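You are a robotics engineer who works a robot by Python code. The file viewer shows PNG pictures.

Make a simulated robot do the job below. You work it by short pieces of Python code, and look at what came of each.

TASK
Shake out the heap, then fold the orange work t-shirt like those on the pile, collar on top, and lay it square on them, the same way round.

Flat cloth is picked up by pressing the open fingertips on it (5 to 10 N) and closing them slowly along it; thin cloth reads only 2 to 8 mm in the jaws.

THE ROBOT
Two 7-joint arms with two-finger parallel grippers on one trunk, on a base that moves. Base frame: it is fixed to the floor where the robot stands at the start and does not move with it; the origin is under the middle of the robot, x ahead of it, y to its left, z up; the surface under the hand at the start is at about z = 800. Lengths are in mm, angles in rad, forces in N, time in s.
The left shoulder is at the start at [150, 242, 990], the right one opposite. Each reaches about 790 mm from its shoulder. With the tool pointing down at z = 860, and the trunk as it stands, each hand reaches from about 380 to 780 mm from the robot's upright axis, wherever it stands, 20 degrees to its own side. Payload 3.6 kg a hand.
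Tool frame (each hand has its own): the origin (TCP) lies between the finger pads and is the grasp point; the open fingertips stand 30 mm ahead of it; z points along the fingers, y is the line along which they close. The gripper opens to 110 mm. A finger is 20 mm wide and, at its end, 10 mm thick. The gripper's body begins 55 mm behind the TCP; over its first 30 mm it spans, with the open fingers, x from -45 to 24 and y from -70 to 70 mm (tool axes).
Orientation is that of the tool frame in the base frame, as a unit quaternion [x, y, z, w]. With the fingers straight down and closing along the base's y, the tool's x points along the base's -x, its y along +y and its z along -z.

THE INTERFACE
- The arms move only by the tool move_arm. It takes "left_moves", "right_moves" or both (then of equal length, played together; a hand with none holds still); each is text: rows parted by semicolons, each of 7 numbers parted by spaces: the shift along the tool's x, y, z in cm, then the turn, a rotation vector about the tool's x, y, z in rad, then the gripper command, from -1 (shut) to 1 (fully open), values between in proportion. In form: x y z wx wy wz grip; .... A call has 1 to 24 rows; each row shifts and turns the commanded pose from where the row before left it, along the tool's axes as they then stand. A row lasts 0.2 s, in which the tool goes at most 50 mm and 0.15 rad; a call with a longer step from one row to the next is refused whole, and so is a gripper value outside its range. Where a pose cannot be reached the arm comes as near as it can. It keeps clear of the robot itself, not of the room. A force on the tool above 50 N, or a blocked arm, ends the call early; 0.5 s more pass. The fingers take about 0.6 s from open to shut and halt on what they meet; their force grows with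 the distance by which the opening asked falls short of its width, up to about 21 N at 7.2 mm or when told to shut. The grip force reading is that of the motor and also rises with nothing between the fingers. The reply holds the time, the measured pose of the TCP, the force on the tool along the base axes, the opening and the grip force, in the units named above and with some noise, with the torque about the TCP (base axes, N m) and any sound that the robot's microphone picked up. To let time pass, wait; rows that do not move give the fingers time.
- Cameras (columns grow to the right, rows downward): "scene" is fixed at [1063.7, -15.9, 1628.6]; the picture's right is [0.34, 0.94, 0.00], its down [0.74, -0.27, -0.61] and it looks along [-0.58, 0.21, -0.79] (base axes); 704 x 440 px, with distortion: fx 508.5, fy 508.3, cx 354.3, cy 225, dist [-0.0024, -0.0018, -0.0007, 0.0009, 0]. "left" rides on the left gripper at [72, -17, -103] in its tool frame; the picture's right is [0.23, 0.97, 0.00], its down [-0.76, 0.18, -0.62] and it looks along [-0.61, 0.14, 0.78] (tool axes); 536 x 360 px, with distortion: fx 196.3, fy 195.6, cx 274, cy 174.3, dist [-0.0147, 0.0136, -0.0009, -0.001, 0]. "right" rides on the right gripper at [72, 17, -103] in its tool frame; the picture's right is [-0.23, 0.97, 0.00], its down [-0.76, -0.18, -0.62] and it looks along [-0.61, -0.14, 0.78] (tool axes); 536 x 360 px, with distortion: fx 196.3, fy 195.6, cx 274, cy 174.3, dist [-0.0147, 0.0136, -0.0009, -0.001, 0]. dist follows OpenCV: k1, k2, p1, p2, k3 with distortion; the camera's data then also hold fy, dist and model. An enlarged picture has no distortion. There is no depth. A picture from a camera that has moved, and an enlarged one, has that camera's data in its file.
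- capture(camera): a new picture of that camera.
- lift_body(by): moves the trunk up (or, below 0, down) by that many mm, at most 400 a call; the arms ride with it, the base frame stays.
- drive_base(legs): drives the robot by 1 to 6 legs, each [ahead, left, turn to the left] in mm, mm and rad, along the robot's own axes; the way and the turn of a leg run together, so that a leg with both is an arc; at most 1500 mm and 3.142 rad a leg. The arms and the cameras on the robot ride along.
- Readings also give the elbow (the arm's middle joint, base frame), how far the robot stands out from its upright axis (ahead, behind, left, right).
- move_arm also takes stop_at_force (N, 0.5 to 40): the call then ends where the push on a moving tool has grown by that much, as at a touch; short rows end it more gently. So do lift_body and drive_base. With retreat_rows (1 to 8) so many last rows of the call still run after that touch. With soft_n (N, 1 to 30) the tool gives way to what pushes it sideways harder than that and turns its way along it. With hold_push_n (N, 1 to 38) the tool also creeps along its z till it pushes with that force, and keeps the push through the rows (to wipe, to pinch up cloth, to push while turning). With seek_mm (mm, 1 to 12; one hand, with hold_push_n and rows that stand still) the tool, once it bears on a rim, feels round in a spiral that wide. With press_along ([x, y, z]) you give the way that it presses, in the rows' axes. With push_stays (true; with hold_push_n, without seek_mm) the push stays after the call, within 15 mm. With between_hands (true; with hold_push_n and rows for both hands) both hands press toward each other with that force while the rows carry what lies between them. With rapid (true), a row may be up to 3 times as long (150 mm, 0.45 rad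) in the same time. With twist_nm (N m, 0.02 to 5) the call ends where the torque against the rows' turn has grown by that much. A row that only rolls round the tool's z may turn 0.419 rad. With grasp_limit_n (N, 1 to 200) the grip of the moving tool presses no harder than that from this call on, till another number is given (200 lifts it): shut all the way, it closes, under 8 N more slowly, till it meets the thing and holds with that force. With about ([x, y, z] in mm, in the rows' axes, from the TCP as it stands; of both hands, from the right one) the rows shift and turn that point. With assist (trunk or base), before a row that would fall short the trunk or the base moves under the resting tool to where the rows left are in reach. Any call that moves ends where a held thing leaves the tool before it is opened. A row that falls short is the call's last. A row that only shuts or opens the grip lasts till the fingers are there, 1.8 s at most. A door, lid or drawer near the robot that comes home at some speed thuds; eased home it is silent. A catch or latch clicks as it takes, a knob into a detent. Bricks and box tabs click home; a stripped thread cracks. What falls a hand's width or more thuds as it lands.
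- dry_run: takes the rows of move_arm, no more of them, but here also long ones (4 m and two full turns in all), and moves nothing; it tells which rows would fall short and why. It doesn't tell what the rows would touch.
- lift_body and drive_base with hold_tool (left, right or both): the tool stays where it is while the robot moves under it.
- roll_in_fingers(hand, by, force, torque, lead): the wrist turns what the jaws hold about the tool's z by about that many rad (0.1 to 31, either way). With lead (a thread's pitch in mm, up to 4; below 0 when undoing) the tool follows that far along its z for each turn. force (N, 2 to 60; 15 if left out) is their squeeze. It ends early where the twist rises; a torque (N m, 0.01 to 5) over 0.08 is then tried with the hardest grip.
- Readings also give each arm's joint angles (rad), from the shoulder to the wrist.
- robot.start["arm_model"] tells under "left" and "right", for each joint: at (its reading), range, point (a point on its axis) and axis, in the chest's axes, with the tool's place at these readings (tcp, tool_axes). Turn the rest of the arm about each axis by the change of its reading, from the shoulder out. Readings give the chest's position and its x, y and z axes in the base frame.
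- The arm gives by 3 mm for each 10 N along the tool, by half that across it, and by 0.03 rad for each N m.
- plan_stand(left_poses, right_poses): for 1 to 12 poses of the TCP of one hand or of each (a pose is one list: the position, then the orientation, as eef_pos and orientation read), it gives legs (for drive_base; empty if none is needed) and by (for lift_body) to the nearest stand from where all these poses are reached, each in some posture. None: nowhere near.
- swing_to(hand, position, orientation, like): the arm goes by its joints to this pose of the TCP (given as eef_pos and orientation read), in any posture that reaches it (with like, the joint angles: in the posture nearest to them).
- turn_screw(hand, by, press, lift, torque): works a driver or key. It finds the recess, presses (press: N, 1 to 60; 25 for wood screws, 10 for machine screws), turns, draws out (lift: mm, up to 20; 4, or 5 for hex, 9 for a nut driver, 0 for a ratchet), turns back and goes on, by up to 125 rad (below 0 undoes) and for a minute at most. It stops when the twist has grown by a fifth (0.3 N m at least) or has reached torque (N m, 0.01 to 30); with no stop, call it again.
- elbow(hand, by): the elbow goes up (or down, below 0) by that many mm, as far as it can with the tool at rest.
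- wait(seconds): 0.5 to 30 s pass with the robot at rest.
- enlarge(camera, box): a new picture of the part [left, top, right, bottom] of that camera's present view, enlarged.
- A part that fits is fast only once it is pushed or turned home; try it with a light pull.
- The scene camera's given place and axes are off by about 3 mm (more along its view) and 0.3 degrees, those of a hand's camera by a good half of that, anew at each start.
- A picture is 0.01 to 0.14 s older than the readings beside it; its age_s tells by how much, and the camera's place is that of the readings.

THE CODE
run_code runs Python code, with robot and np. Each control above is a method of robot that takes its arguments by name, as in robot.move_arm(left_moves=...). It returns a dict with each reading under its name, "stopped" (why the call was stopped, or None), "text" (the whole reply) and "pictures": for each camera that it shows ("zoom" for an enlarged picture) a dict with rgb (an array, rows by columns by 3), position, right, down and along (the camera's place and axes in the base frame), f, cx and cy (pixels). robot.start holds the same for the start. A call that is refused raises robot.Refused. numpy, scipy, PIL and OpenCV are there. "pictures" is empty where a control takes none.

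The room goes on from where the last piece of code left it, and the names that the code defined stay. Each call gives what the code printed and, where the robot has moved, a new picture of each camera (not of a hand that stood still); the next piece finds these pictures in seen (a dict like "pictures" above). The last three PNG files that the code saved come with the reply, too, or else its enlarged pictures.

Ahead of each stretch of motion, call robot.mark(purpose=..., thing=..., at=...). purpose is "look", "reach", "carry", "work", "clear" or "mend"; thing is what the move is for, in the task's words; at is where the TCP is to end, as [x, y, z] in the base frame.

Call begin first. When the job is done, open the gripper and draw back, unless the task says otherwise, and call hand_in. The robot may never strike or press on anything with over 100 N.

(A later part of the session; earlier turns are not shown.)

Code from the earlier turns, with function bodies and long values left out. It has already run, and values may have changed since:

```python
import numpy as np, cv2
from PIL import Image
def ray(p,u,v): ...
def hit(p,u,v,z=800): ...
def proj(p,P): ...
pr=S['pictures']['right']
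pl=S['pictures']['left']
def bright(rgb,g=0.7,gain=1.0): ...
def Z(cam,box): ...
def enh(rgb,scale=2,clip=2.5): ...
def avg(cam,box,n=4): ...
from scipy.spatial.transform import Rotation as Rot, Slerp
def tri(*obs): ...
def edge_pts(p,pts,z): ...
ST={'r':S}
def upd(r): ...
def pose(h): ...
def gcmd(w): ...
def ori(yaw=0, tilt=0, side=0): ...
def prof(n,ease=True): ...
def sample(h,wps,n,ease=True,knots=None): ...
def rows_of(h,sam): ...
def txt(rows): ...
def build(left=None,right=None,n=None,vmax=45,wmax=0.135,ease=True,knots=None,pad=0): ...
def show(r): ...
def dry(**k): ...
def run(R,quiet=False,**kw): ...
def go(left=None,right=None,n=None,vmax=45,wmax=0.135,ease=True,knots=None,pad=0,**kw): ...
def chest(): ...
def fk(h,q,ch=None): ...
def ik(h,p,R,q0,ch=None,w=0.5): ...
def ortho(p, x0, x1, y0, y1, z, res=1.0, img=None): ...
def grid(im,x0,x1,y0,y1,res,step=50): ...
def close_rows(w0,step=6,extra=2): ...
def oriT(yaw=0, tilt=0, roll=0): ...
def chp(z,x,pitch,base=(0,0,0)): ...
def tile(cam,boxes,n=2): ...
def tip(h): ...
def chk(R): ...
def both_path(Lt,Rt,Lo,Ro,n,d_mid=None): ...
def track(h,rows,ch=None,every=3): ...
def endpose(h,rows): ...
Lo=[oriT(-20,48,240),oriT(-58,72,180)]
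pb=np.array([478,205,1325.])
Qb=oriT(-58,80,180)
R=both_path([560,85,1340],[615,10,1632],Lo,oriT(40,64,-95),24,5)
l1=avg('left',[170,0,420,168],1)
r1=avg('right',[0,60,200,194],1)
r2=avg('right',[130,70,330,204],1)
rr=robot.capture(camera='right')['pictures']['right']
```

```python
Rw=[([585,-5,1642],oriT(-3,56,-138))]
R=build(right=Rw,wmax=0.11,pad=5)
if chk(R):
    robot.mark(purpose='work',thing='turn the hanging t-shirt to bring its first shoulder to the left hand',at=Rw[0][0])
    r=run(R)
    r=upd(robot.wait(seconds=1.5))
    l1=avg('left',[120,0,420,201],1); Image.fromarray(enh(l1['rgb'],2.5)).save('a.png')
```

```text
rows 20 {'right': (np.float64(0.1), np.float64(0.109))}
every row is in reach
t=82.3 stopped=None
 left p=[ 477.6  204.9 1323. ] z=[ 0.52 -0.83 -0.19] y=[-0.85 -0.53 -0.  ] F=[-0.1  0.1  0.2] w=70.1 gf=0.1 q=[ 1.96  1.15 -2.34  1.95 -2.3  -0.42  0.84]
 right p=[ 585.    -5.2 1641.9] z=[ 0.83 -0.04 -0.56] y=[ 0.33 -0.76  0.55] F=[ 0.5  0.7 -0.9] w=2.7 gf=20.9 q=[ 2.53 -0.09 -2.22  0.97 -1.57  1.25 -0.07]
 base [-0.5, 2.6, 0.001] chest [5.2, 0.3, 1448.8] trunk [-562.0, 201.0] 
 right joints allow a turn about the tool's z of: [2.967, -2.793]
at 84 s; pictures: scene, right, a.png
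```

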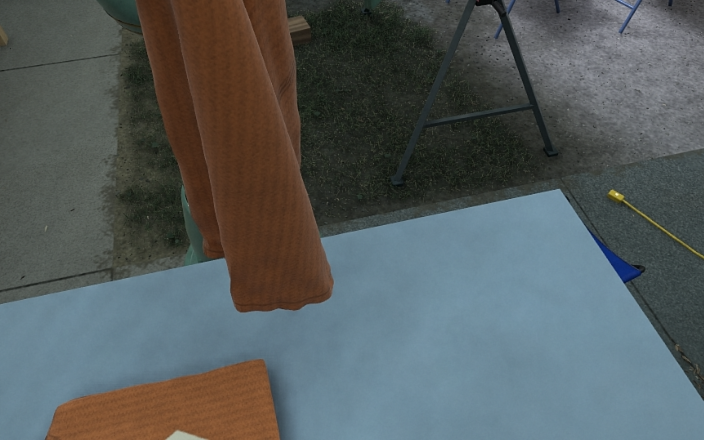

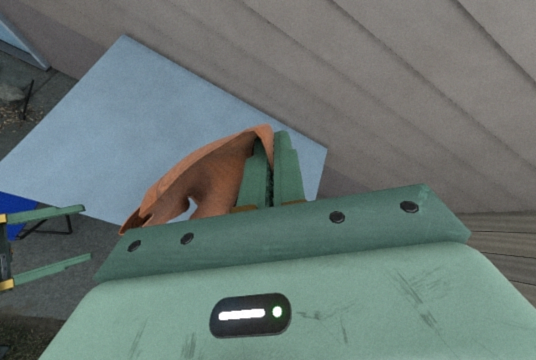

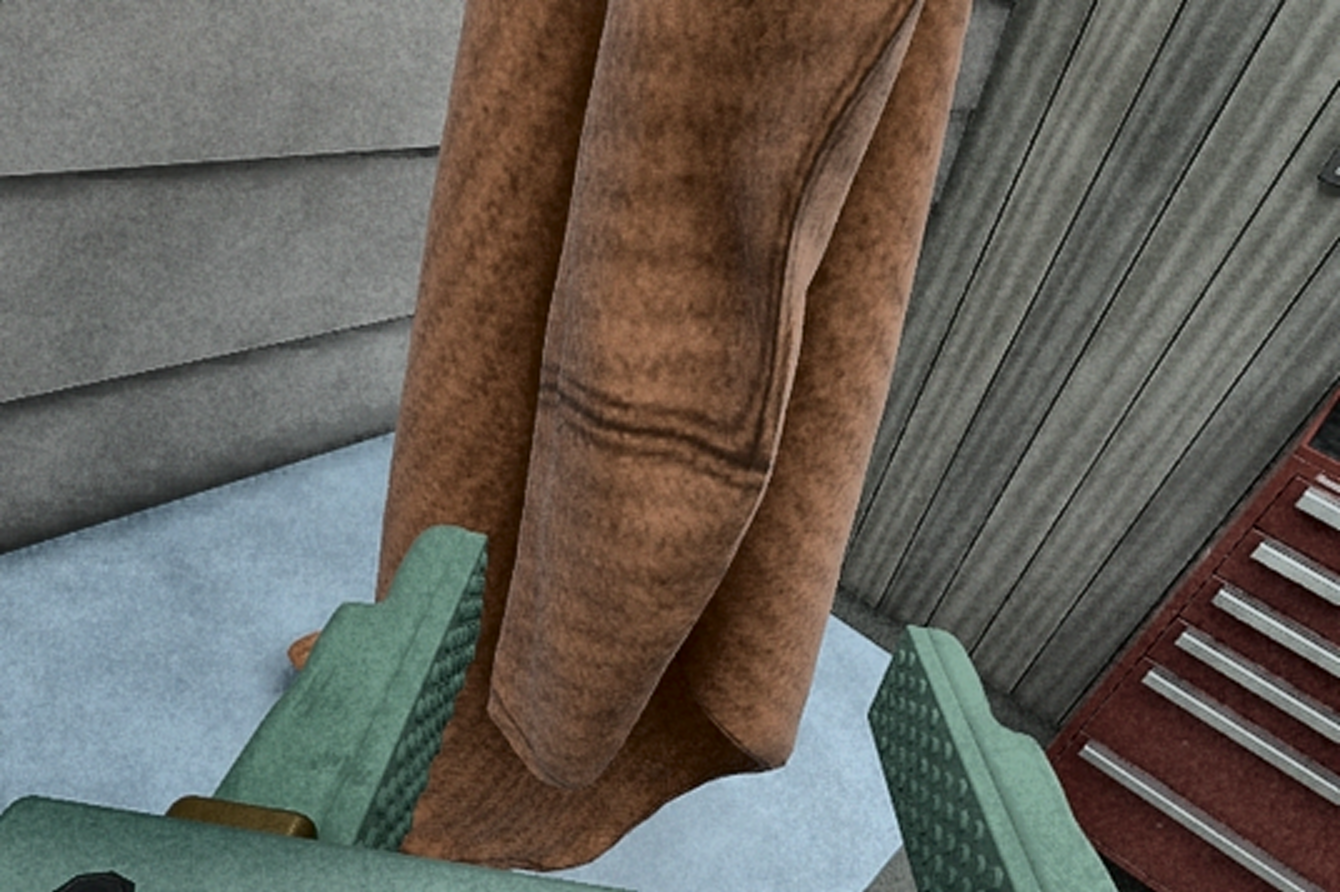

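```python
for z in (1300,1280,1260,1240): print(z,hit(l1,770/2.5,470/2.5,z).round(),hit(l1,543/2.5,385/2.5,z).round())
r1=avg('right',[90,110,290,244],1); Image.fromarray(enh(r1['rgb'],2.5)).save('b.png')
for z in (1300,1280,1260,1240): print(proj(r1,hit(l1,770/2.5,470/2.5,z))*2.5)
for az in (-30,-38,-46):
    dv=np.array([np.cos(np.radians(az)),np.sin(np.radians(az)),0]); Tg=np.array([525,55,1270.])
    R=build(left=[(Tg-dv*105,oriT(az,78,180)),(Tg,oriT(az,78,180))]); chk(R); track('left',R['left'],every=5)
```

```text
1300 [ 522.   91. 1300.] [ 583.  111. 1300.]
1280 [ 536.   57. 1280.] [ 608.   79. 1280.]
1260 [ 550.   22. 1260.] [ 632.   47. 1260.]
1240 [ 563.  -13. 1240.] [ 656.   16. 1240.]
[422.457 750.733]
[569.471 734.881]
[694.647 721.384]
[802.517 709.752]
rows 8 {'left': (np.float64(4.0), np.float64(0.134))}
every row is in reach
5 [ 437.   99. 1270.] [ 1.76  0.72 -2.35  2.33 -0.07 -1.3  -0.68] 0.0 elbow [ 273.  432. 1472.]
8 [ 525.   55. 1270.] [ 1.76  0.51 -2.27  1.98 -0.03 -1.08 -0.65] 0.0 elbow [ 306.  375. 1480.]
rows 7 {'left': (np.float64(4.0), np.float64(0.133))}
every row is in reach
5 [ 474.   81. 1270.] [ 1.81  0.67 -2.37  2.15 -0.27 -1.   -0.63] 0.0 elbow [ 280.  420. 1486.]
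7 [ 525.   55. 1270.] [ 1.79  0.54 -2.31  1.94 -0.27 -0.88 -0.59] 0.0 elbow [ 301.  385. 1486.]
rows 6 {'left': (np.float64(4.3), np.float64(0.101))}
every row is in reach
5 [ 506.   67. 1270.] [ 1.79  0.65 -2.32  1.97 -0.56 -0.71 -0.53] 0.0 elbow [ 285.  413. 1483.]
6 [ 525.   55. 1270.] [ 1.77  0.59 -2.3   1.89 -0.57 -0.67 -0.5 ] 0.0 elbow [ 294.  398. 1481.]
at 84 s; pictures: scene, b.png
```

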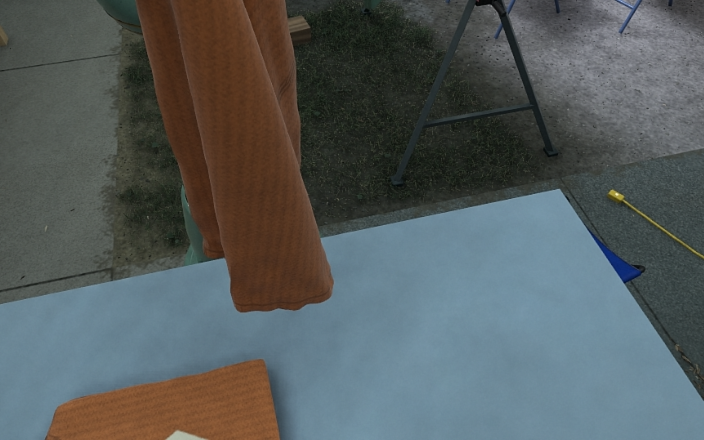

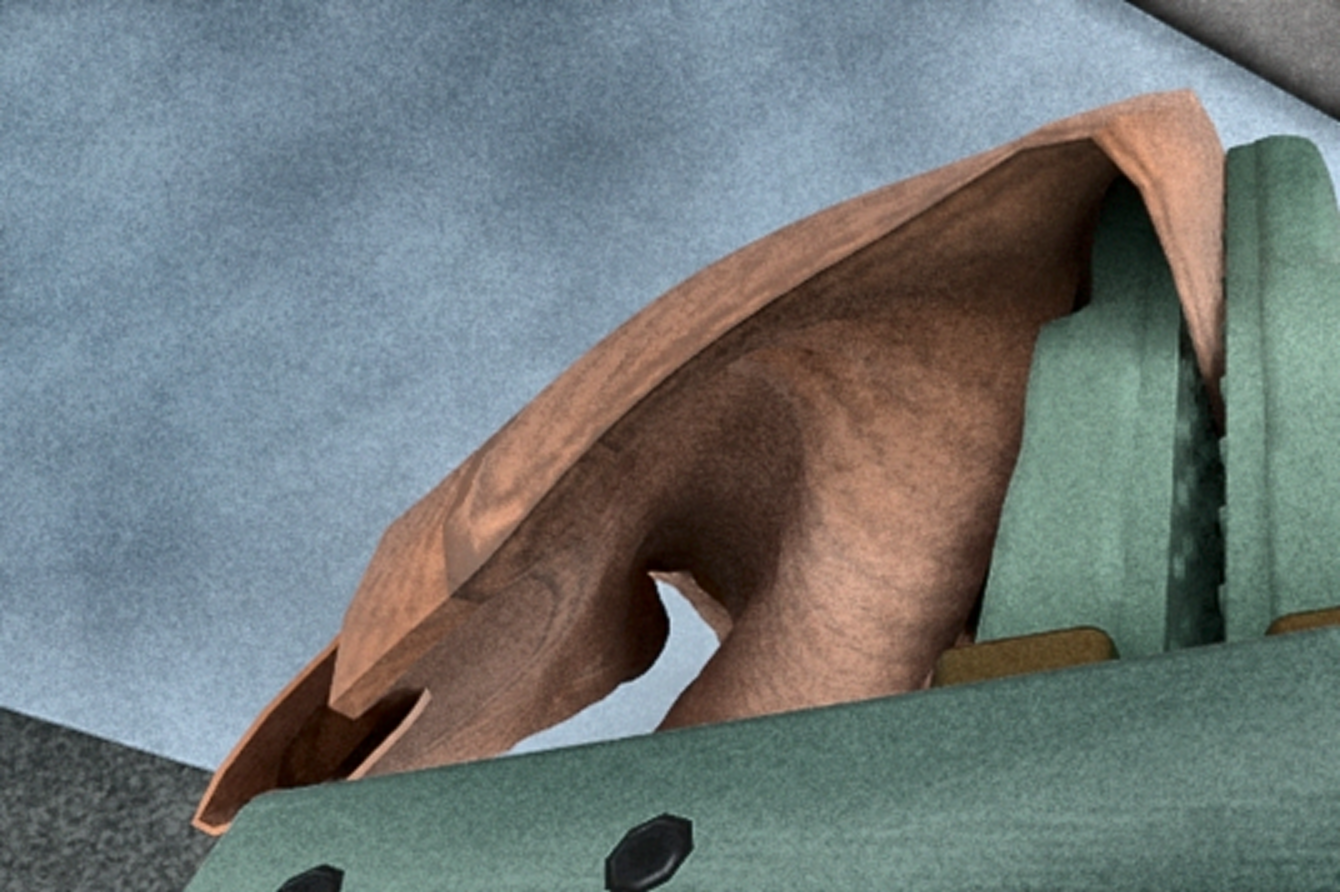

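```python
az=-26; dv=np.array([np.cos(np.radians(az)),np.sin(np.radians(az)),0]); Tg=np.array([529,72,1288.])
R=build(left=[(Tg-dv*105,oriT(az,80,180),gcmd(58))],vmax=25,wmax=0.08)
if chk(R):
    robot.mark(purpose='reach',thing='first shoulder of the orange t-shirt',at=list(Tg))
    r=run(R)
    l2=avg('left',[170,0,400,154],1); Image.fromarray(enh(l2['rgb'],2.5)).save('a.png')
```

```text
rows 11 {'left': (np.float64(1.3), np.float64(0.07))}
left hand would fall short: row 8, 9, 10 (row 8: joint 5 at its end (1 is at the shoulder); short by 4.0 mm and 0.017 rad; another posture of the arm reaches the last pose; with assist the robot looks for a place from which the rows are in reach)
at 84 s; pictures: scene
```

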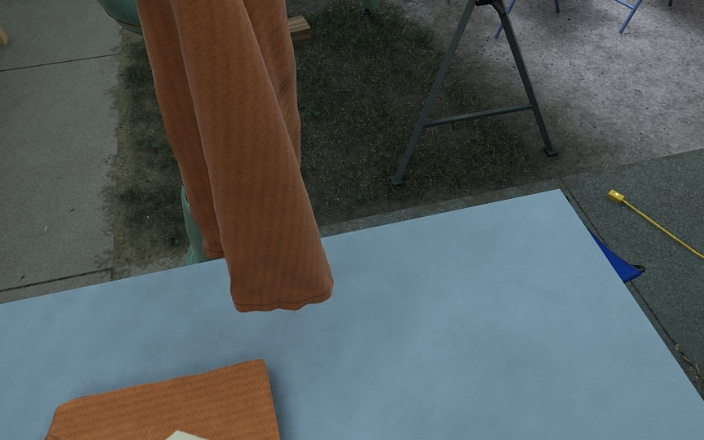

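```python
ok=None
for az,tl in ((-28,88),(-32,88),(-32,80),(-36,84)):
    dv=oriT(az,tl,180).apply([0,0,1])
    R=build(left=[(Tg-dv*105,oriT(az,tl,180),gcmd(58))],vmax=30,wmax=0.1)
    R2={'left':np.vstack([R['left']]+[np.r_[0,0,2.2,0,0,0,gcmd(58)]]*5)}
    print(az,tl); g=chk(R2); track('left',R2['left'],every=3)
    if g and ok is None: ok=(az,tl,R)
print(ok[:2])
```

```text
-28 88
rows 13 {'left': (np.float64(2.2), np.float64(0.091))}
every row is in reach
3 [ 464.  177. 1313.] [ 1.82  1.15 -2.25  2.14 -1.17 -0.39 -0.35] 0.0 elbow [ 172.  518. 1465.]
6 [ 443.  135. 1297.] [ 1.69  0.95 -2.27  2.31 -0.42 -1.08 -0.72] 0.0 elbow [ 225.  483. 1452.]
9 [ 456.  111. 1291.] [ 1.59  0.82 -2.18  2.27 -0.26 -1.29 -0.72] 0.0 elbow [ 255.  454. 1433.]
12 [ 514.   80. 1289.] [ 1.6   0.66 -2.12  2.04 -0.22 -1.19 -0.69] 0.0 elbow [ 286.  415. 1436.]
13 [ 533.   70. 1288.] [ 1.6   0.61 -2.11  1.96 -0.22 -1.15 -0.68] 0.0 elbow [ 294.  401. 1437.]
-32 88
rows 12 {'left': (np.float64(2.2), np.float64(0.096))}
every row is in reach
3 [ 463.  174. 1310.] [ 1.79  1.15 -2.23  2.14 -1.12 -0.41 -0.39] 0.0 elbow [ 174.  517. 1462.]
6 [ 443.  133. 1294.] [ 1.65  0.96 -2.24  2.3  -0.46 -1.07 -0.72] 0.0 elbow [ 224.  484. 1443.]
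9 [ 477.  104. 1290.] [ 1.6   0.81 -2.16  2.18 -0.36 -1.12 -0.7 ] 0.0 elbow [ 257.  451. 1437.]
12 [ 533.   69. 1288.] [ 1.6   0.64 -2.11  1.94 -0.33 -1.04 -0.66] 0.0 elbow [ 290.  408. 1437.]
-32 80
rows 12 {'left': (np.float64(2.2), np.float64(0.091))}
left hand would fall short: row 7, 8, 9, 10, 11 (row 7: joint 5 at its end (1 is at the shoulder); short by 7.0 mm and 0.035 rad; another posture of the arm reaches the last pose; with assist the robot looks for a place from which the rows are in reach)
3 [ 463.  174. 1316.] [ 1.99  1.09 -2.42  2.16 -1.04 -0.42 -0.37] 0.0 elbow [ 181.  510. 1493.]
6 [ 444.  132. 1307.] [ 1.96  0.86 -2.46  2.35 -0.25 -1.05 -0.66] 0.0 elbow [ 235.  466. 1508.]
9 [ 478.  104. 1299.] [ 1.89  0.71 -2.38  2.22 -0.15 -1.1  -0.63] 0.0 elbow [ 268.  431. 1503.]
12 [ 533.   69. 1287.] [ 1.82  0.55 -2.32  1.97 -0.15 -1.01 -0.59] 0.0 elbow [ 299.  386. 1495.]
-36 84
rows 10 {'left': (np.float64(2.2), np.float64(0.099))}
every row is in reach
3 [ 457.  160. 1308.] [ 1.93  1.04 -2.43  2.21 -0.82 -0.62 -0.5 ] 0.0 elbow [ 195.  502. 1488.]
6 [ 462.  121. 1297.] [ 1.81  0.85 -2.35  2.24 -0.4  -1.01 -0.63] 0.0 elbow [ 245.  463. 1478.]
9 [ 515.   82. 1290.] [ 1.76  0.67 -2.27  2.02 -0.36 -0.97 -0.58] 0.0 elbow [ 283.  417. 1474.]
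10 [ 533.   69. 1287.] [ 1.74  0.61 -2.26  1.94 -0.35 -0.94 -0.57] 0.0 elbow [ 293.  402. 1472.]
(-28, 88)
at 84 s; pictures: scene
```

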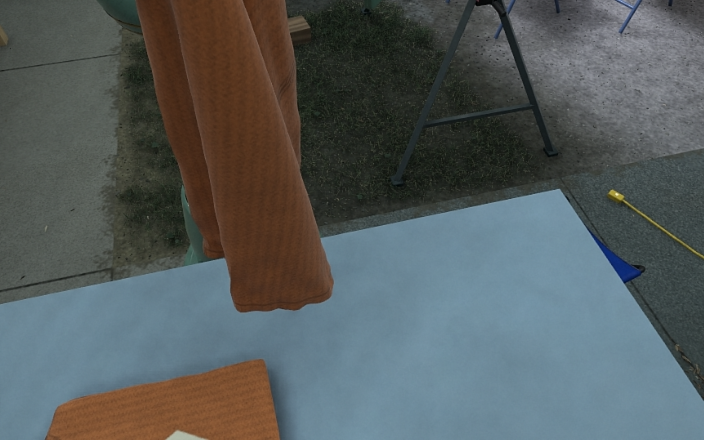

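```python
az,tl,R=ok
l1=avg('left',[120,0,420,201],1)
robot.mark(purpose='reach',thing='first shoulder of the orange t-shirt',at=list(Tg))
r=run(R)
l2=avg('left',[170,0,400,154],1); Image.fromarray(np.vstack([enh(l1['rgb'],2),enh(l2['rgb'],2)])).save('a.png')
```

```text
t=86.7 stopped=None
 left p=[ 436.7  121.2 1291.6] z=[ 0.88 -0.47 -0.03] y=[-0.47 -0.88 -0.  ] F=[0.2 0.  0.1] w=57.3 gf=0.1 q=[ 1.42  0.93 -2.01  2.34 -0.31 -1.23 -0.87]
 right p=[ 584.9   -5.4 1642. ] z=[ 0.83 -0.04 -0.56] y=[ 0.33 -0.76  0.55] F=[ 0.6  0.6 -1. ] w=2.7 gf=21.7 q=[ 2.53 -0.1  -2.23  0.97 -1.56  1.25 -0.06]
 base [-0.5, 2.6, 0.001] chest [5.3, 0.1, 1449.4] trunk [-562.0, 201.0] 
 left joints allow a turn about the tool's z of: [2.618, -6.283]
at 87 s; pictures: scene, left, a.png
```

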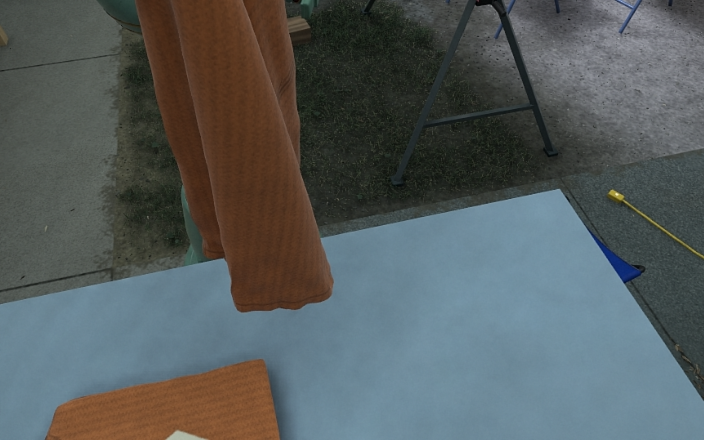

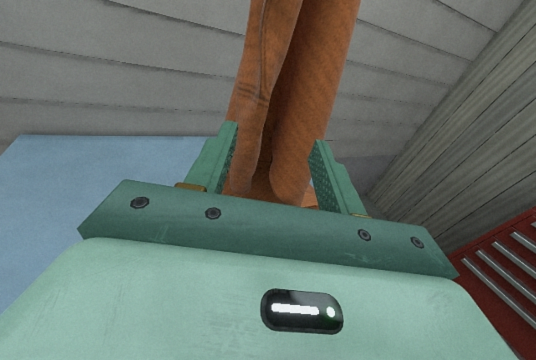

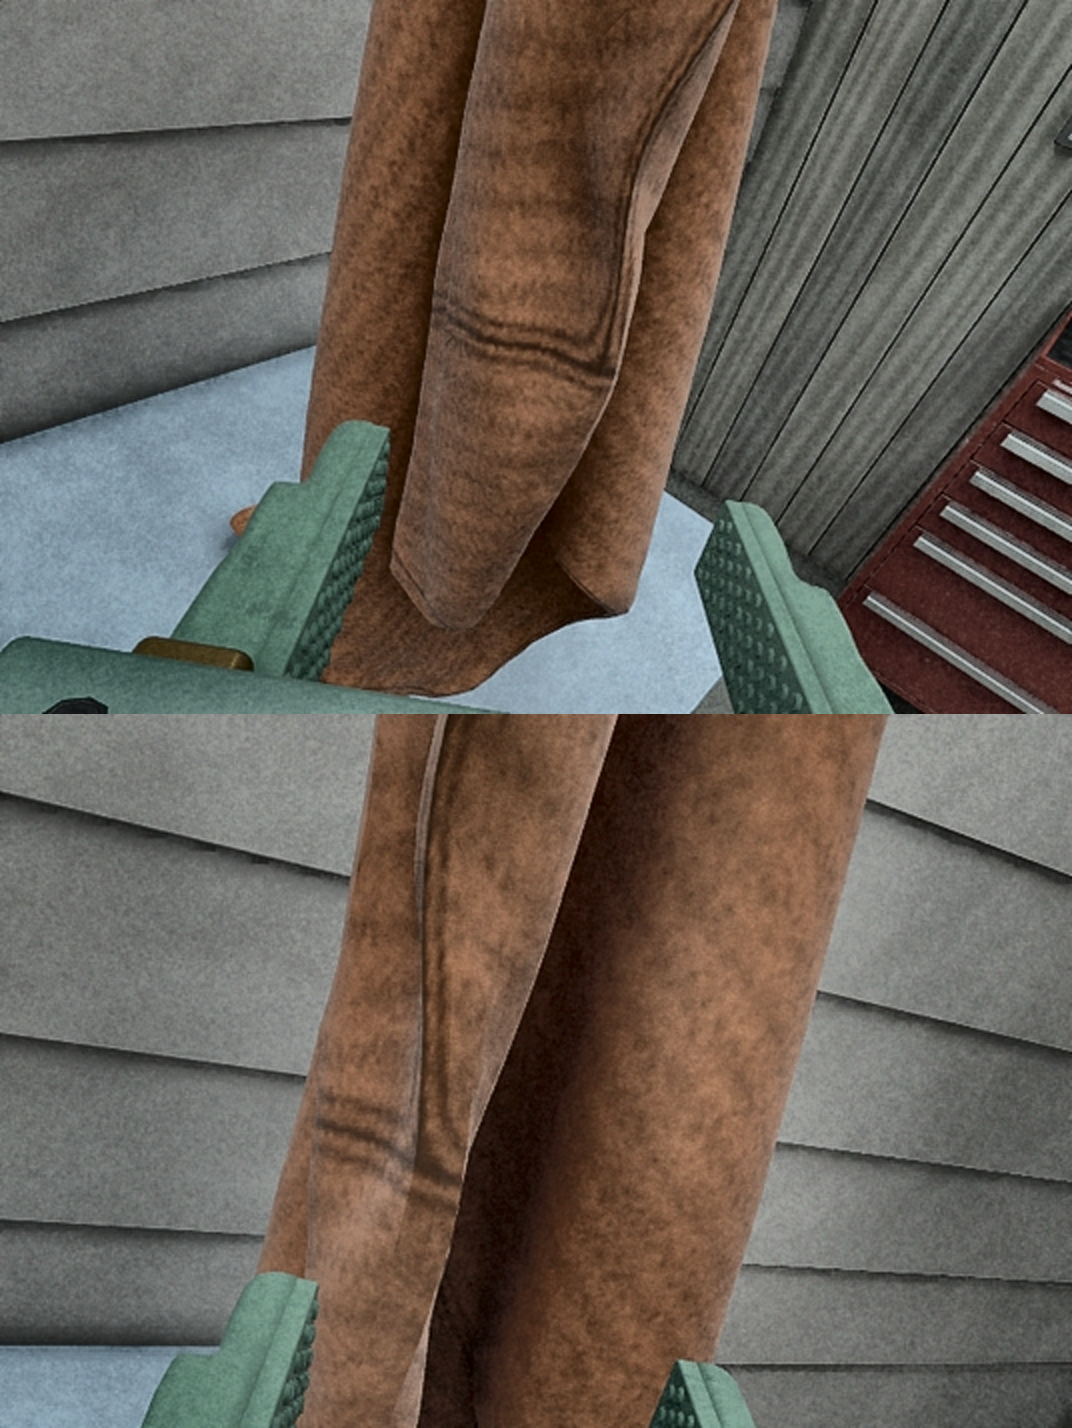

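```python
T,e=tri((l1,607/2,372/2),(l2,416/2,(1170-714)/2)); print(T,e)
print('right sil',tri((l1,618/2,378/2),(l2,462/2,(1187-714)/2)),'left sil',tri((l1,435/2,310/2),(l2,316/2,(1122-714)/2)))
print(np.linalg.norm(T-tip('right')))
```

```text
[ 525.    93.2 1299.2] [1.3, 1.3]
right sil (array([ 525. ,   82. , 1294.6]), [0.2, 0.2]) left sil (array([ 603.1,   84.9, 1280.6]), [2.2, 2.2])
354.50880124856855
at 87 s; pictures: none, as the robot has not moved
```

```python
G=np.array([531,89,1302.]); Q=oriT(-20,88,180)
R=build(left=[(G-Q.apply([0,0,55]),oriT(-23,88,180),gcmd(64)),(G,Q,gcmd(64))],vmax=22)
if chk(R):
    robot.mark(purpose='reach',thing='first shoulder of the orange t-shirt',at=list(G))
    r=run(R)
    l2=avg('left',[170,50,390,198],1); Image.fromarray(enh(l2['rgb'],2)).save('a.png')
```

```text
rows 7 {'left': (np.float64(2.0), np.float64(0.038))}
every row is in reach
t=88.7 stopped=None
 left p=[ 532.    89.3 1302.9] z=[ 0.94 -0.34 -0.03] y=[-0.34 -0.94  0.  ] F=[-0.3  0.1  0.4] w=63.1 gf=0.0 q=[ 1.47  0.68 -1.91  2.03 -0.06 -1.28 -0.86]
 right p=[ 585.    -5.3 1641.9] z=[ 0.83 -0.04 -0.56] y=[ 0.33 -0.76  0.55] F=[ 0.6  0.6 -0.8] w=2.7 gf=21.2 q=[ 2.53 -0.1  -2.23  0.97 -1.56  1.25 -0.07]
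 base [-0.5, 2.6, 0.001] chest [5.4, 0.2, 1449.0] trunk [-562.0, 201.0] 
 left joints allow a turn about the tool's z of: [2.793, -5.236]
at 89 s; pictures: scene, left, a.png
```

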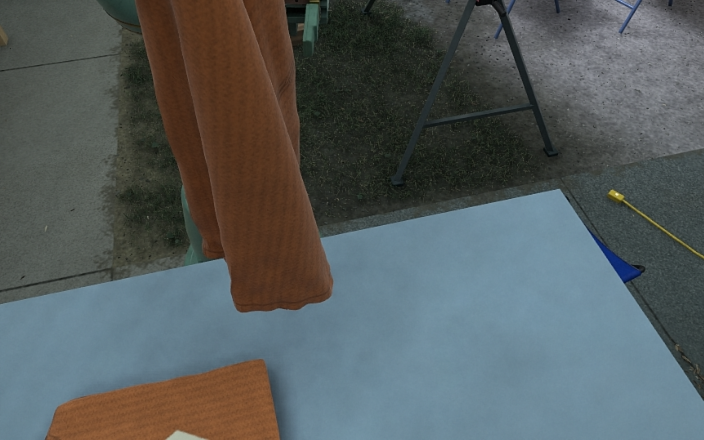

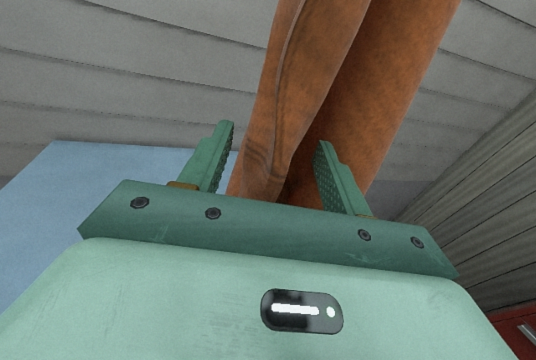

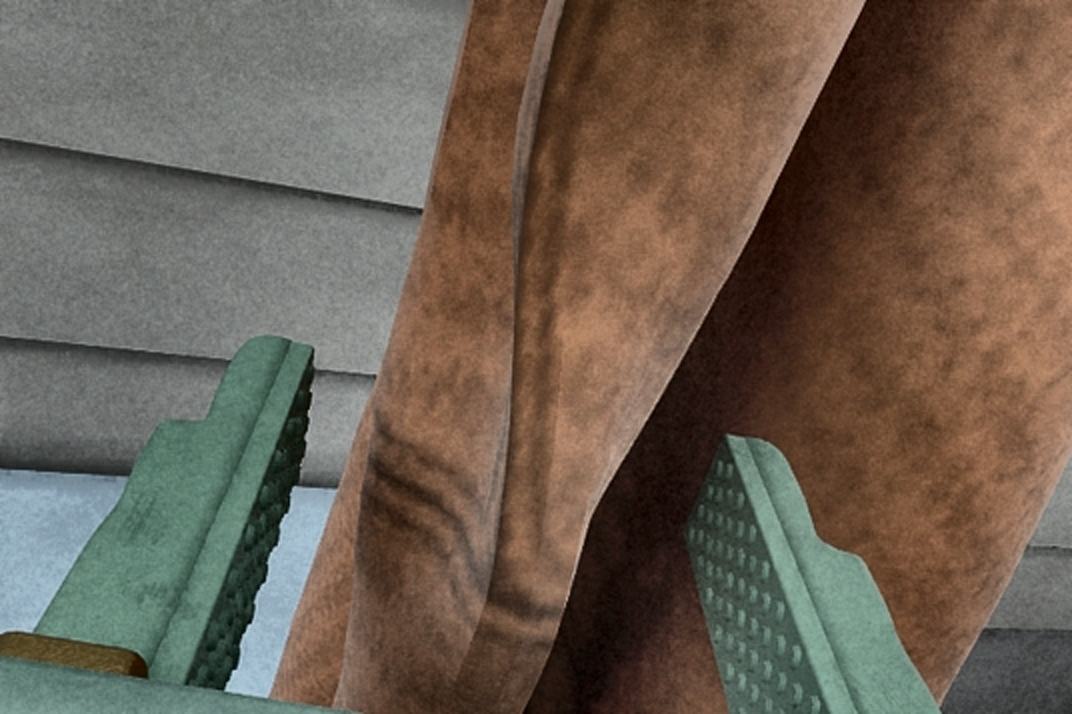

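```python
robot.mark(purpose='reach',thing='first shoulder of the orange t-shirt',at=list(G))
r=run({'left':np.array([np.r_[np.zeros(6),gcmd(30)],np.r_[np.zeros(6),-1],np.r_[np.zeros(6),-1]])})
l2=avg('left',[170,50,390,198],1); Image.fromarray(enh(l2['rgb'],2)).save('a.png')
print(np.linalg.norm(tip('left')-tip('right')))
TA=np.radians(-5.4); RT=Rot.from_euler('z',TA)
def W(u,v,z=0): return RT.apply([u,v,z])
def UV(p): return RT.inv().apply(np.array(p,float))
def oriU(yaw=0,tilt=0,roll=0): return RT*oriT(yaw,tilt,roll)
def chU(u,v,hd,z):
    x=np.interp(z,[887,997,1149,1300,1448,1650],[190,132,67,26,5.5,0]); pt=np.interp(z,[887,997,1149,1300,1448,1650],[31,21.4,10.6,4.1,0.8,0])
    b=W(u,v); return chp(z,x,pt,(b[0],b[1],TA+np.radians(hd)))
def aim(yaw,tilt,xdir):
    z=oriU(yaw,tilt).apply([0,0,1]); x=W(*xdir); x=x-z*(x@z); x/=np.linalg.norm(x)
    return Rot.from_matrix(np.c_[x,np.cross(z,x),z])
def segd(A,B):
    a=np.vstack([np.linspace(A[i],A[i+1],8) for i in range(len(A)-1)]); b=np.vstack([np.linspace(B[i],B[i+1],8) for i in range(len(B)-1)])
    return np.linalg.norm(a[:,None]-b[None],axis=2).min()
def test(ch,Lp,Lq,Rp,Rq,qs,tag=''):
    out={};P={}
    for h,p,Q in (('left',Lp,Lq),('right',Rp,Rq)):
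        q,e=ik(h,np.array(p,float),Q,qs[h],ch); qs[h]=q; pts=fk(h,q,ch)[2]; P[h]=np.vstack([pts[[1,3,5,6]],p]); out[h]=(q,e)
    print(tag,'L',out['left'][0].round(1),'e%.0f'%out['left'][1],'R',out['right'][0].round(1),'e%.0f'%out['right'][1],'gap %.0f'%segd(P['left'],P['right']),'elbz',P['left'][1][2].round(),P['right'][1][2].round())
def qnow(): return {h:np.array(ST['r'][h+'_joint angles']) for h in ('left','right')}
for hd,bu in ((35,190),(45,200)):
    qs=qnow(); qs['right']=np.array([2.14,.25,-2,1.04,-1.2,.8,-1.9])
    for vrel,z,cz in ((50,1470,1400),(180,1340,1400),(310,1210,1400),(310,1210,1300),(30,1200,1180),(170,1020,1180),(310,830,1180)):
        test(chU(bu,0,hd,cz),W(540,vrel,z),aim(-25,35,(1,0,0)),W(890,vrel,z),aim(38,45,(-1,0,0)),qs,(hd,vrel,z,cz))
```

```text
t=99.1 stopped=None
 left p=[ 531.3   89.3 1302. ] z=[ 0.94 -0.34 -0.03] y=[-0.34 -0.94  0.  ] F=[0.  0.2 0.4] w=3.1 gf=4.9 q=[ 1.46  0.68 -1.91  2.03 -0.06 -1.28 -0.86]
 right p=[ 585.    -5.5 1641.9] z=[ 0.83 -0.04 -0.56] y=[ 0.33 -0.77  0.55] F=[ 0.7  0.7 -0.9] w=2.7 gf=21.0 q=[ 2.53 -0.1  -2.23  0.97 -1.56  1.25 -0.07]
 base [-0.5, 2.6, 0.001] chest [5.4, 0.1, 1449.0] trunk [-562.0, 201.0] 
 left joints allow a turn about the tool's z of: [2.793, -5.236]
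344.96790226321343
(35, 50, 1470, 1400) L [ 2.  -0.  -1.2  1.7  2.1 -1.7 -1.3] e0 R [ 2.5  0.8 -2.4  1.4 -1.5  1.  -2.2] e0 gap 272 elbz 1537.0 1578.0
(35, 180, 1340, 1400) L [ 1.6  0.3 -1.3  2.   1.8 -1.6 -1.5] e0 R [ 2.2  0.5 -2.4  1.3 -1.6  0.7 -1.7] e0 gap 289 elbz 1420.0 1536.0
(35, 310, 1210, 1400) L [ 1.3  0.6 -1.3  1.9  1.6 -1.3 -2.1] e0 R [ 1.7  0.  -2.3  0.5 -1.5  0.7 -1.9] e0 gap 285 elbz 1326.0 1402.0
(35, 310, 1210, 1300) L [ 1.6  0.6 -1.3  2.   1.9 -1.5 -1.9] e0 R [ 1.9  0.1 -2.3  0.7 -1.5  0.8 -1.9] e0 gap 286 elbz 1286.0 1375.0
(35, 30, 1200, 1180) L [ 2.2 -0.1 -1.3  1.9  2.  -1.5 -1.1] e0 R [ 2.7  1.  -2.4  1.7 -1.8  1.  -2. ] e0 gap 234 elbz 1323.0 1318.0
(35, 170, 1020, 1180) L [ 1.7  0.3 -1.6  2.2  1.5 -1.4 -1.3] e0 R [ 2.1  0.7 -2.2  1.6 -2.2  0.8 -1.3] e0 gap 291 elbz 1173.0 1258.0
(35, 310, 830, 1180) L [ 1.4  0.7 -1.8  1.9  1.1 -0.8 -2. ] e0 R [ 1.5  0.1 -2.1  0.7 -2.1  0.5 -1.4] e0 gap 291 elbz 1076.0 1098.0
(45, 50, 1470, 1400) L [ 2.  -0.2 -1.1  1.6  2.1 -1.7 -1.4] e0 R [ 2.8  1.  -2.6  1.6 -1.8  1.2 -2.1] e0 gap 249 elbz 1524.0 1552.0
(45, 180, 1340, 1400) L [ 1.6  0.2 -1.2  1.9  1.8 -1.6 -1.7] e0 R [ 2.3  0.8 -2.4  1.6 -1.9  0.8 -1.6] e0 gap 291 elbz 1405.0 1536.0
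(45, 310, 1210, 1400) L [ 1.3  0.4 -1.2  1.8  1.7 -1.4 -2.2] e0 R [ 1.8  0.4 -2.3  1.1 -2.   0.7 -1.4] e0 gap 291 elbz 1307.0 1451.0
(45, 310, 1210, 1300) L [ 1.5  0.4 -1.2  1.8  1.9 -1.6 -2. ] e0 R [ 2.1  0.5 -2.3  1.2 -1.9  0.8 -1.5] e0 gap 291 elbz 1271.0 1407.0
(45, 30, 1200, 1180) L [ 2.1 -0.2 -1.2  1.8  2.  -1.6 -1.2] e0 R [ 2.7  1.4 -2.1  1.9 -2.2  1.5 -2.2] e0 gap 187 elbz 1303.0 1222.0
(45, 170, 1020, 1180) L [ 1.7  0.2 -1.5  2.1  1.5 -1.4 -1.5] e0 R [ 2.   1.1 -2.   1.8 -2.5  1.  -1.4] e0 gap 291 elbz 1154.0 1215.0
(45, 310, 830, 1180) L [ 1.3  0.5 -1.7  1.8  1.2 -0.9 -2.2] e0 R [ 1.5  0.5 -1.9  1.1 -2.7  0.7 -1.1] e0 gap 291 elbz 1052.0 1104.0
at 99 s; pictures: scene, left, a.png
```

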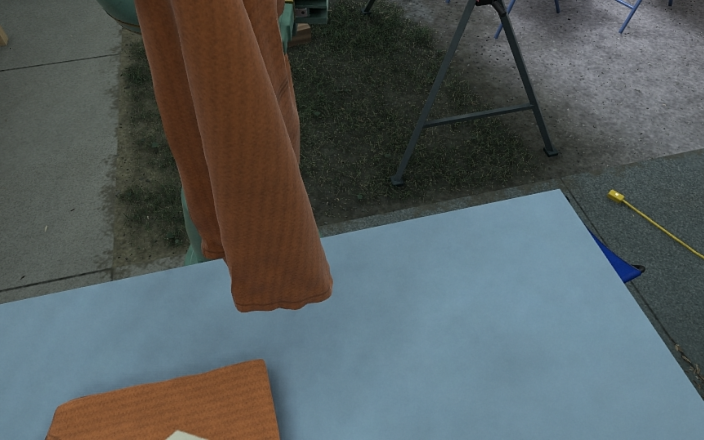

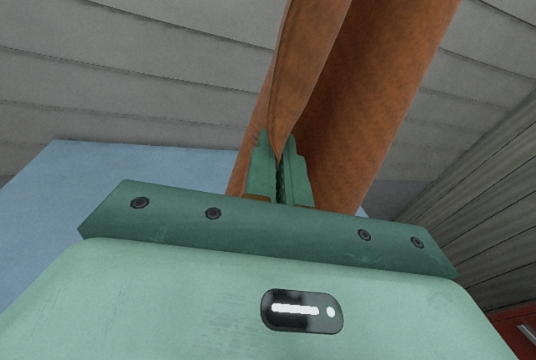

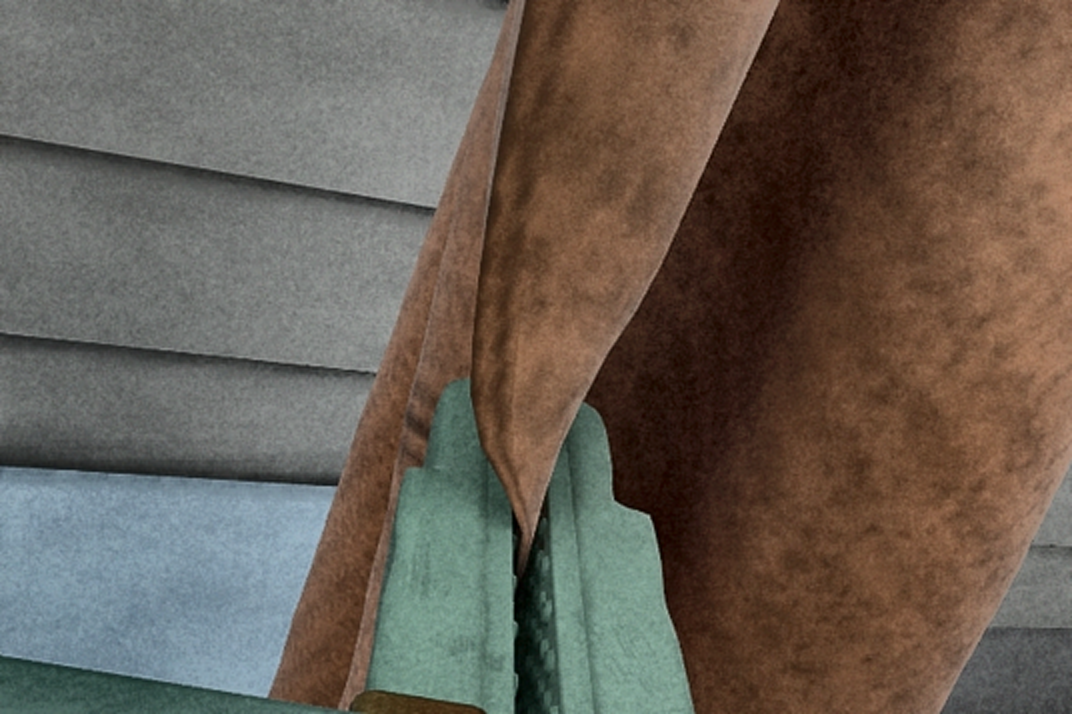

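```python
HD=38
def RB(u,v,z=0,hd=HD): return Rot.from_euler('z',-hd,degrees=True).apply([u,v,z])   # table offsets -> robot frame at that heading
QB=Rot.from_euler('z',-HD,degrees=True)*RT.inv()
Lt=RB(547-190,60,1510); Rt=RB(882-190,60,1510)
Lo=QB*aim(-20,38,(1,0,0)); Ro=QB*aim(38,48,(-1,0,0))
print(Lt,Rt)
R=both_path(Lt,Rt,Lo,Ro,20,14); g=chk(R); track('left',R['left'],every=5); track('right',R['right'],every=5)
if g:
    robot.mark(purpose='work',thing='spread the orange t-shirt by its shoulders',at=list(Rt))
    r=run(R)
```

```text
[ 318.26  -172.511 1510.   ] [ 582.243 -378.757 1510.   ]
rows 20 {'left': (np.float64(2.5), np.float64(0.061)), 'right': (np.float64(2.5), np.float64(0.093))}
every row is in reach
5 [ 474.   48. 1338.] [ 1.62  0.64 -1.86  2.25  0.39 -1.36 -1.  ] 0.0 elbow [ 291.  406. 1450.]
10 [ 403.  -20. 1400.] [ 1.91  0.46 -1.71  2.31  1.08 -1.4  -1.06] 0.0 elbow [ 303.  355. 1538.]
15 [ 344.  -99. 1472.] [ 2.12  0.23 -1.51  2.05  1.73 -1.32 -1.29] 0.0 elbow [ 291.  286. 1608.]
20 [ 312. -162. 1526.] [ 2.18  0.03 -1.38  1.69  2.13 -1.41 -1.49] 0.0 elbow [ 280.  221. 1629.]
5 [ 592.  -92. 1628.] [ 2.57  0.16 -2.26  1.21 -1.58  1.13 -0.38] 0.0 elbow [ 213. -268. 1698.]
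10 [ 593. -208. 1598.] [ 2.59  0.45 -2.32  1.41 -1.6   1.03 -0.93] 0.0 elbow [ 197. -359. 1683.]
15 [ 582. -313. 1557.] [ 2.61  0.7  -2.41  1.5  -1.6   0.99 -1.56] 0.0 elbow [ 173. -429. 1652.]
20 [ 567. -379. 1523.] [ 2.64  0.86 -2.48  1.55 -1.62  0.98 -2.  ] 0.0 elbow [ 151. -467. 1627.]
t=103.7 stopped=None
 left p=[ 310.9 -162.4 1525.3] z=[ 0.32 -0.52 -0.79] y=[-0.6  -0.76  0.26] F=[ 0.5 -0.3 -0.6] w=3.1 gf=4.5 q=[ 2.2   0.03 -1.4   1.7   2.14 -1.39 -1.51]
 right p=[ 567.8 -379.7 1524. ] z=[ 0.75  0.   -0.67] y=[0.51 0.65 0.57] F=[ 0.3  0.7 -0.1] w=2.7 gf=21.0 q=[ 2.46  0.97 -2.17  1.55 -1.85  1.18 -2.04]
 base [-0.5, 2.6, 0.001] chest [5.3, -0.2, 1448.0] trunk [-562.0, 201.0] 
 left joints allow a turn about the tool's z of: [1.745, -5.236] | right joints allow a turn about the tool's z of: [5.236, -0.873]
at 104 s; pictures: scene, right, left
```

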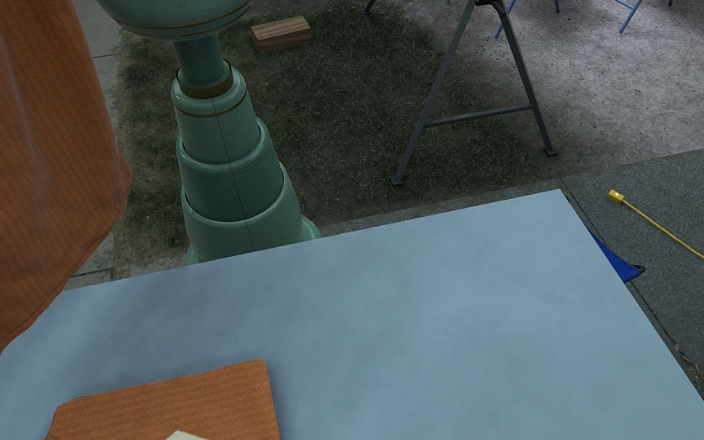

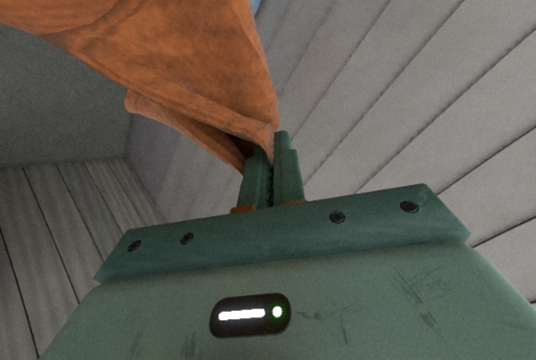

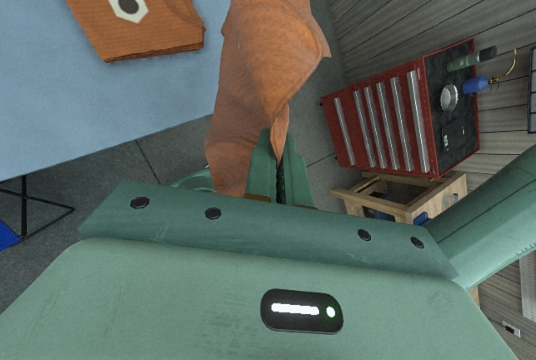

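```python
l1=avg('left',[0,120,240,281],1); l2=avg('left',[130,0,400,181],1)
Image.fromarray(np.vstack([enh(l1['rgb'],2),enh(l2['rgb'],2)])).save('a.png')
Image.fromarray(enh(pl['rgb'][20:220,250:536],4)).save('b.png')
pn=seen['left']
for n,(u,v) in dict(a=(74,209),b=(24,236),c=(24,180),d=(0,250)).items(): print(n,hit(pn,u,v,0).round(),hit(pn,u,v,300).round())
for n,(u,v) in dict(a=(358,55),b=(358,143),c=(341,113),d=(420,58),e=(367,143),f=(398,68),ring=(328,135)).items(): print(n,hit(pl,u,v,0).round(),hit(pl,u,v,300).round())
print(tri((pl,358,55),(pn,74,209)),tri((pl,398,68),(pn,22,240)),tri((pl,358,55),(pr,463,-5)))
```

```text
a [333. 707.  -0.] [335. 556. 300.]
b [313. 978.   0.] [318. 777. 300.]
c [604. 792.   0.] [555. 625. 300.]
d [ 297. 1094.    0.] [305. 872. 300.]
a [313. 685.   0.] [302. 571. 300.]
b [806. 949.   0.] [676. 770. 300.]
c [632. 736.   0.] [544. 609. 300.]
d [ 249. 1020.    0.] [254. 824. 300.]
e [ 791. 1012.    0.] [665. 818. 300.]
f [319. 934.   0.] [307. 759. 300.]
ring [798. 716.   0.] [669. 594. 300.]
(array([321.6, 650.4, 102.8]), [13.0, 13.0]) (array([304. , 633.5, 524.9]), [7.9, 7.9]) (array([374.6, 528.3, 369.6]), [76.3, 76.3])
at 107 s; pictures: a.png, b.png
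```

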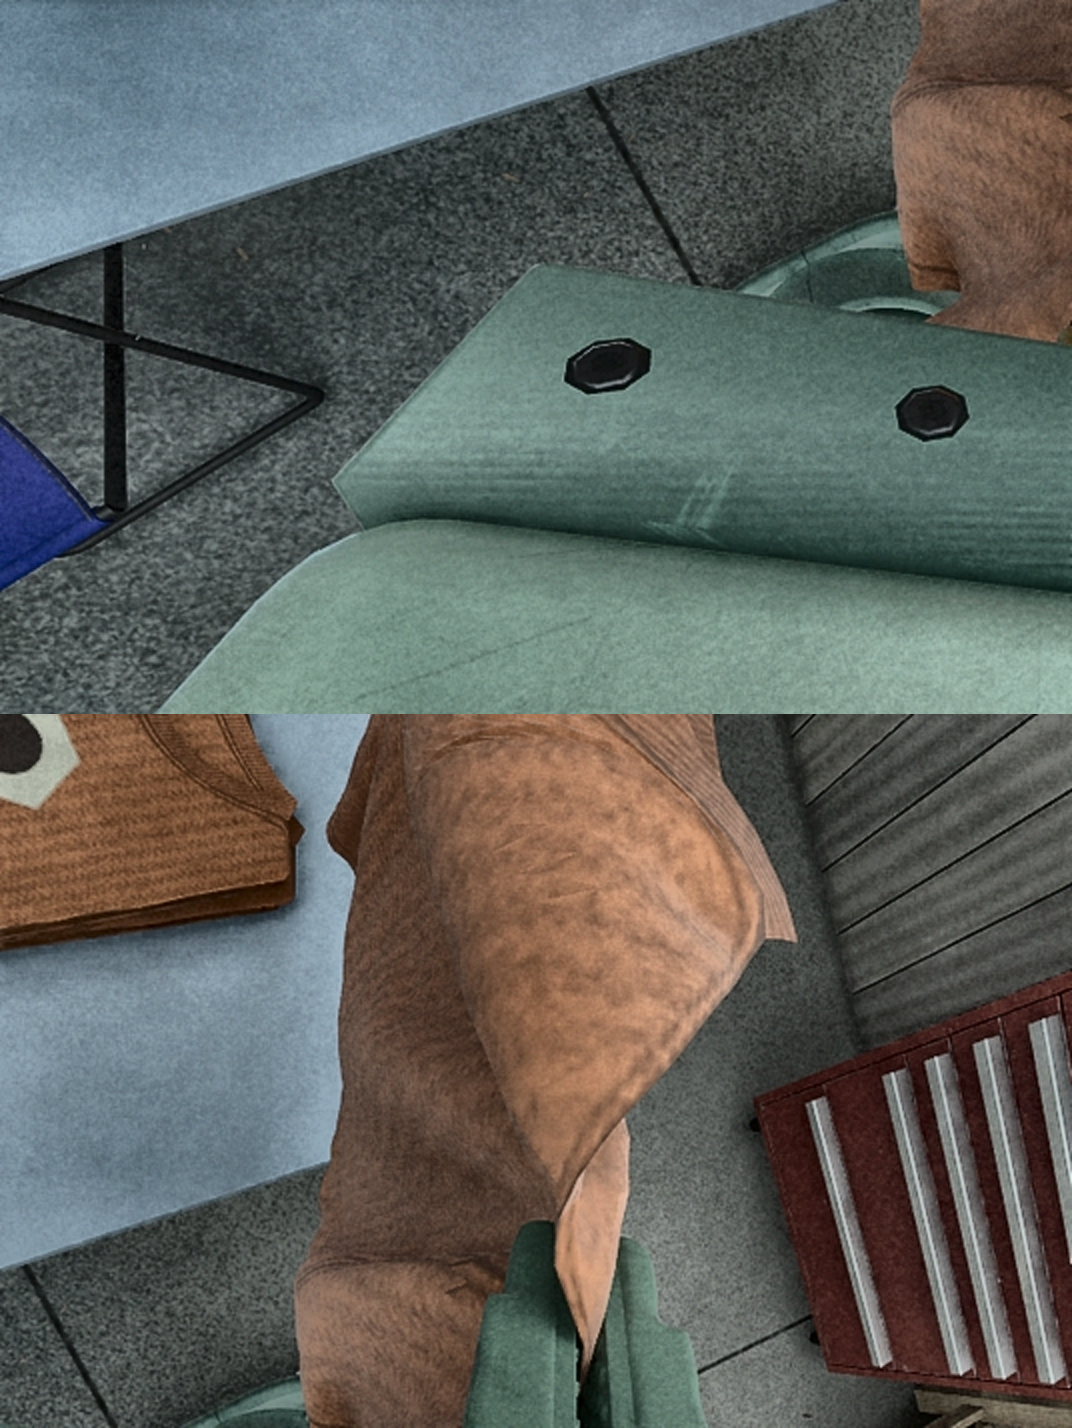

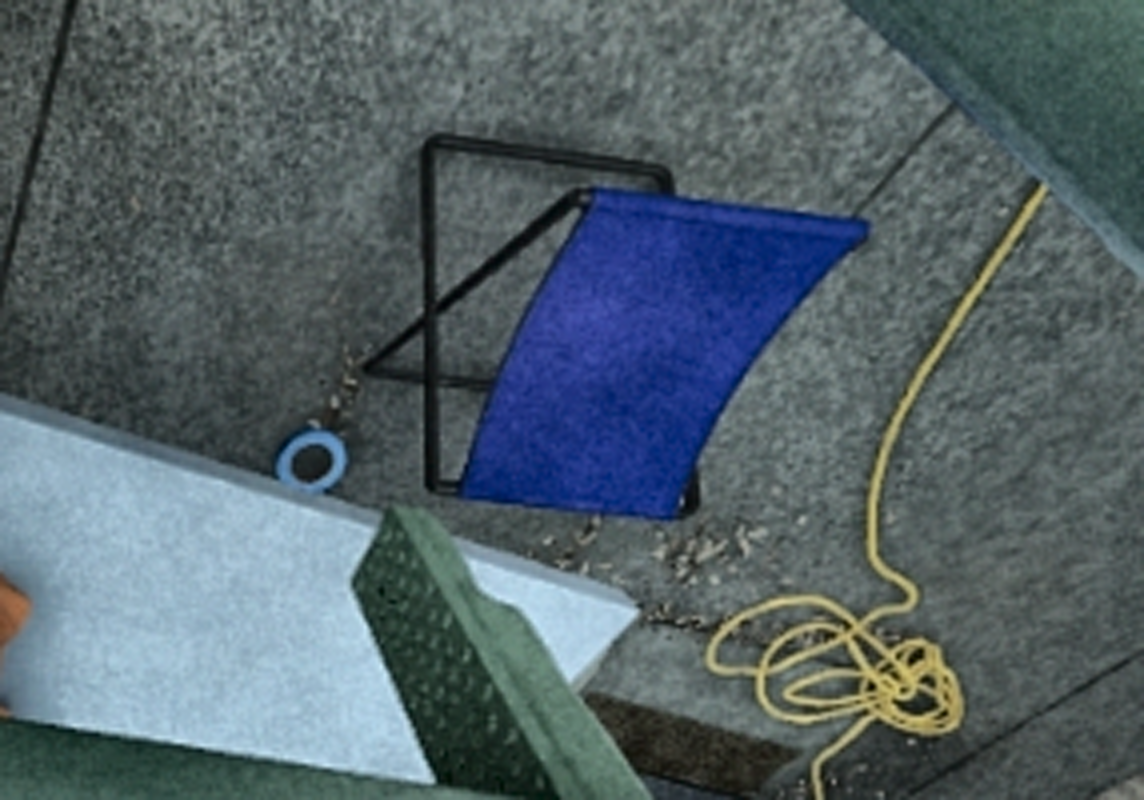

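```python
def leg_to(u,v,hd):
    x,y,th=ST['r']['robot x, y, heading']; t=W(u,v); dth=TA+np.radians(hd)-th
    d=Rot.from_euler('z',-th).apply([t[0]-x,t[1]-y,0])[:2]
    V=np.eye(2) if abs(dth)<1e-4 else np.array([[np.sin(dth),-(1-np.cos(dth))],[1-np.cos(dth),np.sin(dth)]])/dth
    a=np.linalg.solve(V,d); return [float(a[0]),float(a[1]),float(dth)]
def tips():
    r=ST['r']; x,y,th=r['robot x, y, heading']
    print('tipsUV',UV(tip('left')).round(),UV(tip('right')).round(),'d %.0f'%np.linalg.norm(tip('left')-tip('right')),'baseUV',UV([x,y,0])[:2].round(),'hd %.1f'%np.degrees(th-TA))
lg=leg_to(190,-55,HD); print(lg)
robot.mark(purpose='carry',thing='orange t-shirt, to the free part of the table',at=list(W(882,5,1524)))
r=upd(robot.drive_base(legs=[lg])); show(r); tips()
```

```text
[158.0025297228358, -125.75145858962262, 0.5679773361501514]
t=109.9 stopped=None
 left p=[ 537.9  -35.2 1525.5] z=[ 0.56 -0.26 -0.79] y=[-0.09 -0.96  0.26] F=[ 0.3 -0.2 -0.6] w=3.1 gf=4.8 q=[ 2.2   0.03 -1.4   1.7   2.14 -1.39 -1.51]
 right p=[ 872.3  -76.9 1523.4] z=[ 0.62  0.41 -0.67] y=[0.07 0.82 0.57] F=[ 0.   1.  -0.3] w=2.7 gf=21.6 q=[ 2.46  0.96 -2.17  1.55 -1.85  1.17 -2.04]
 base [187.1, -73.0, 0.578] chest [193.7, -66.7, 1448.1] trunk [-561.0, 202.0] 
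 
tipsUV [ 550.   11. 1510.] [ 887.   15. 1510.] d 337 baseUV [193. -55.] hd 38.5
at 110 s; pictures: scene, right, left
```

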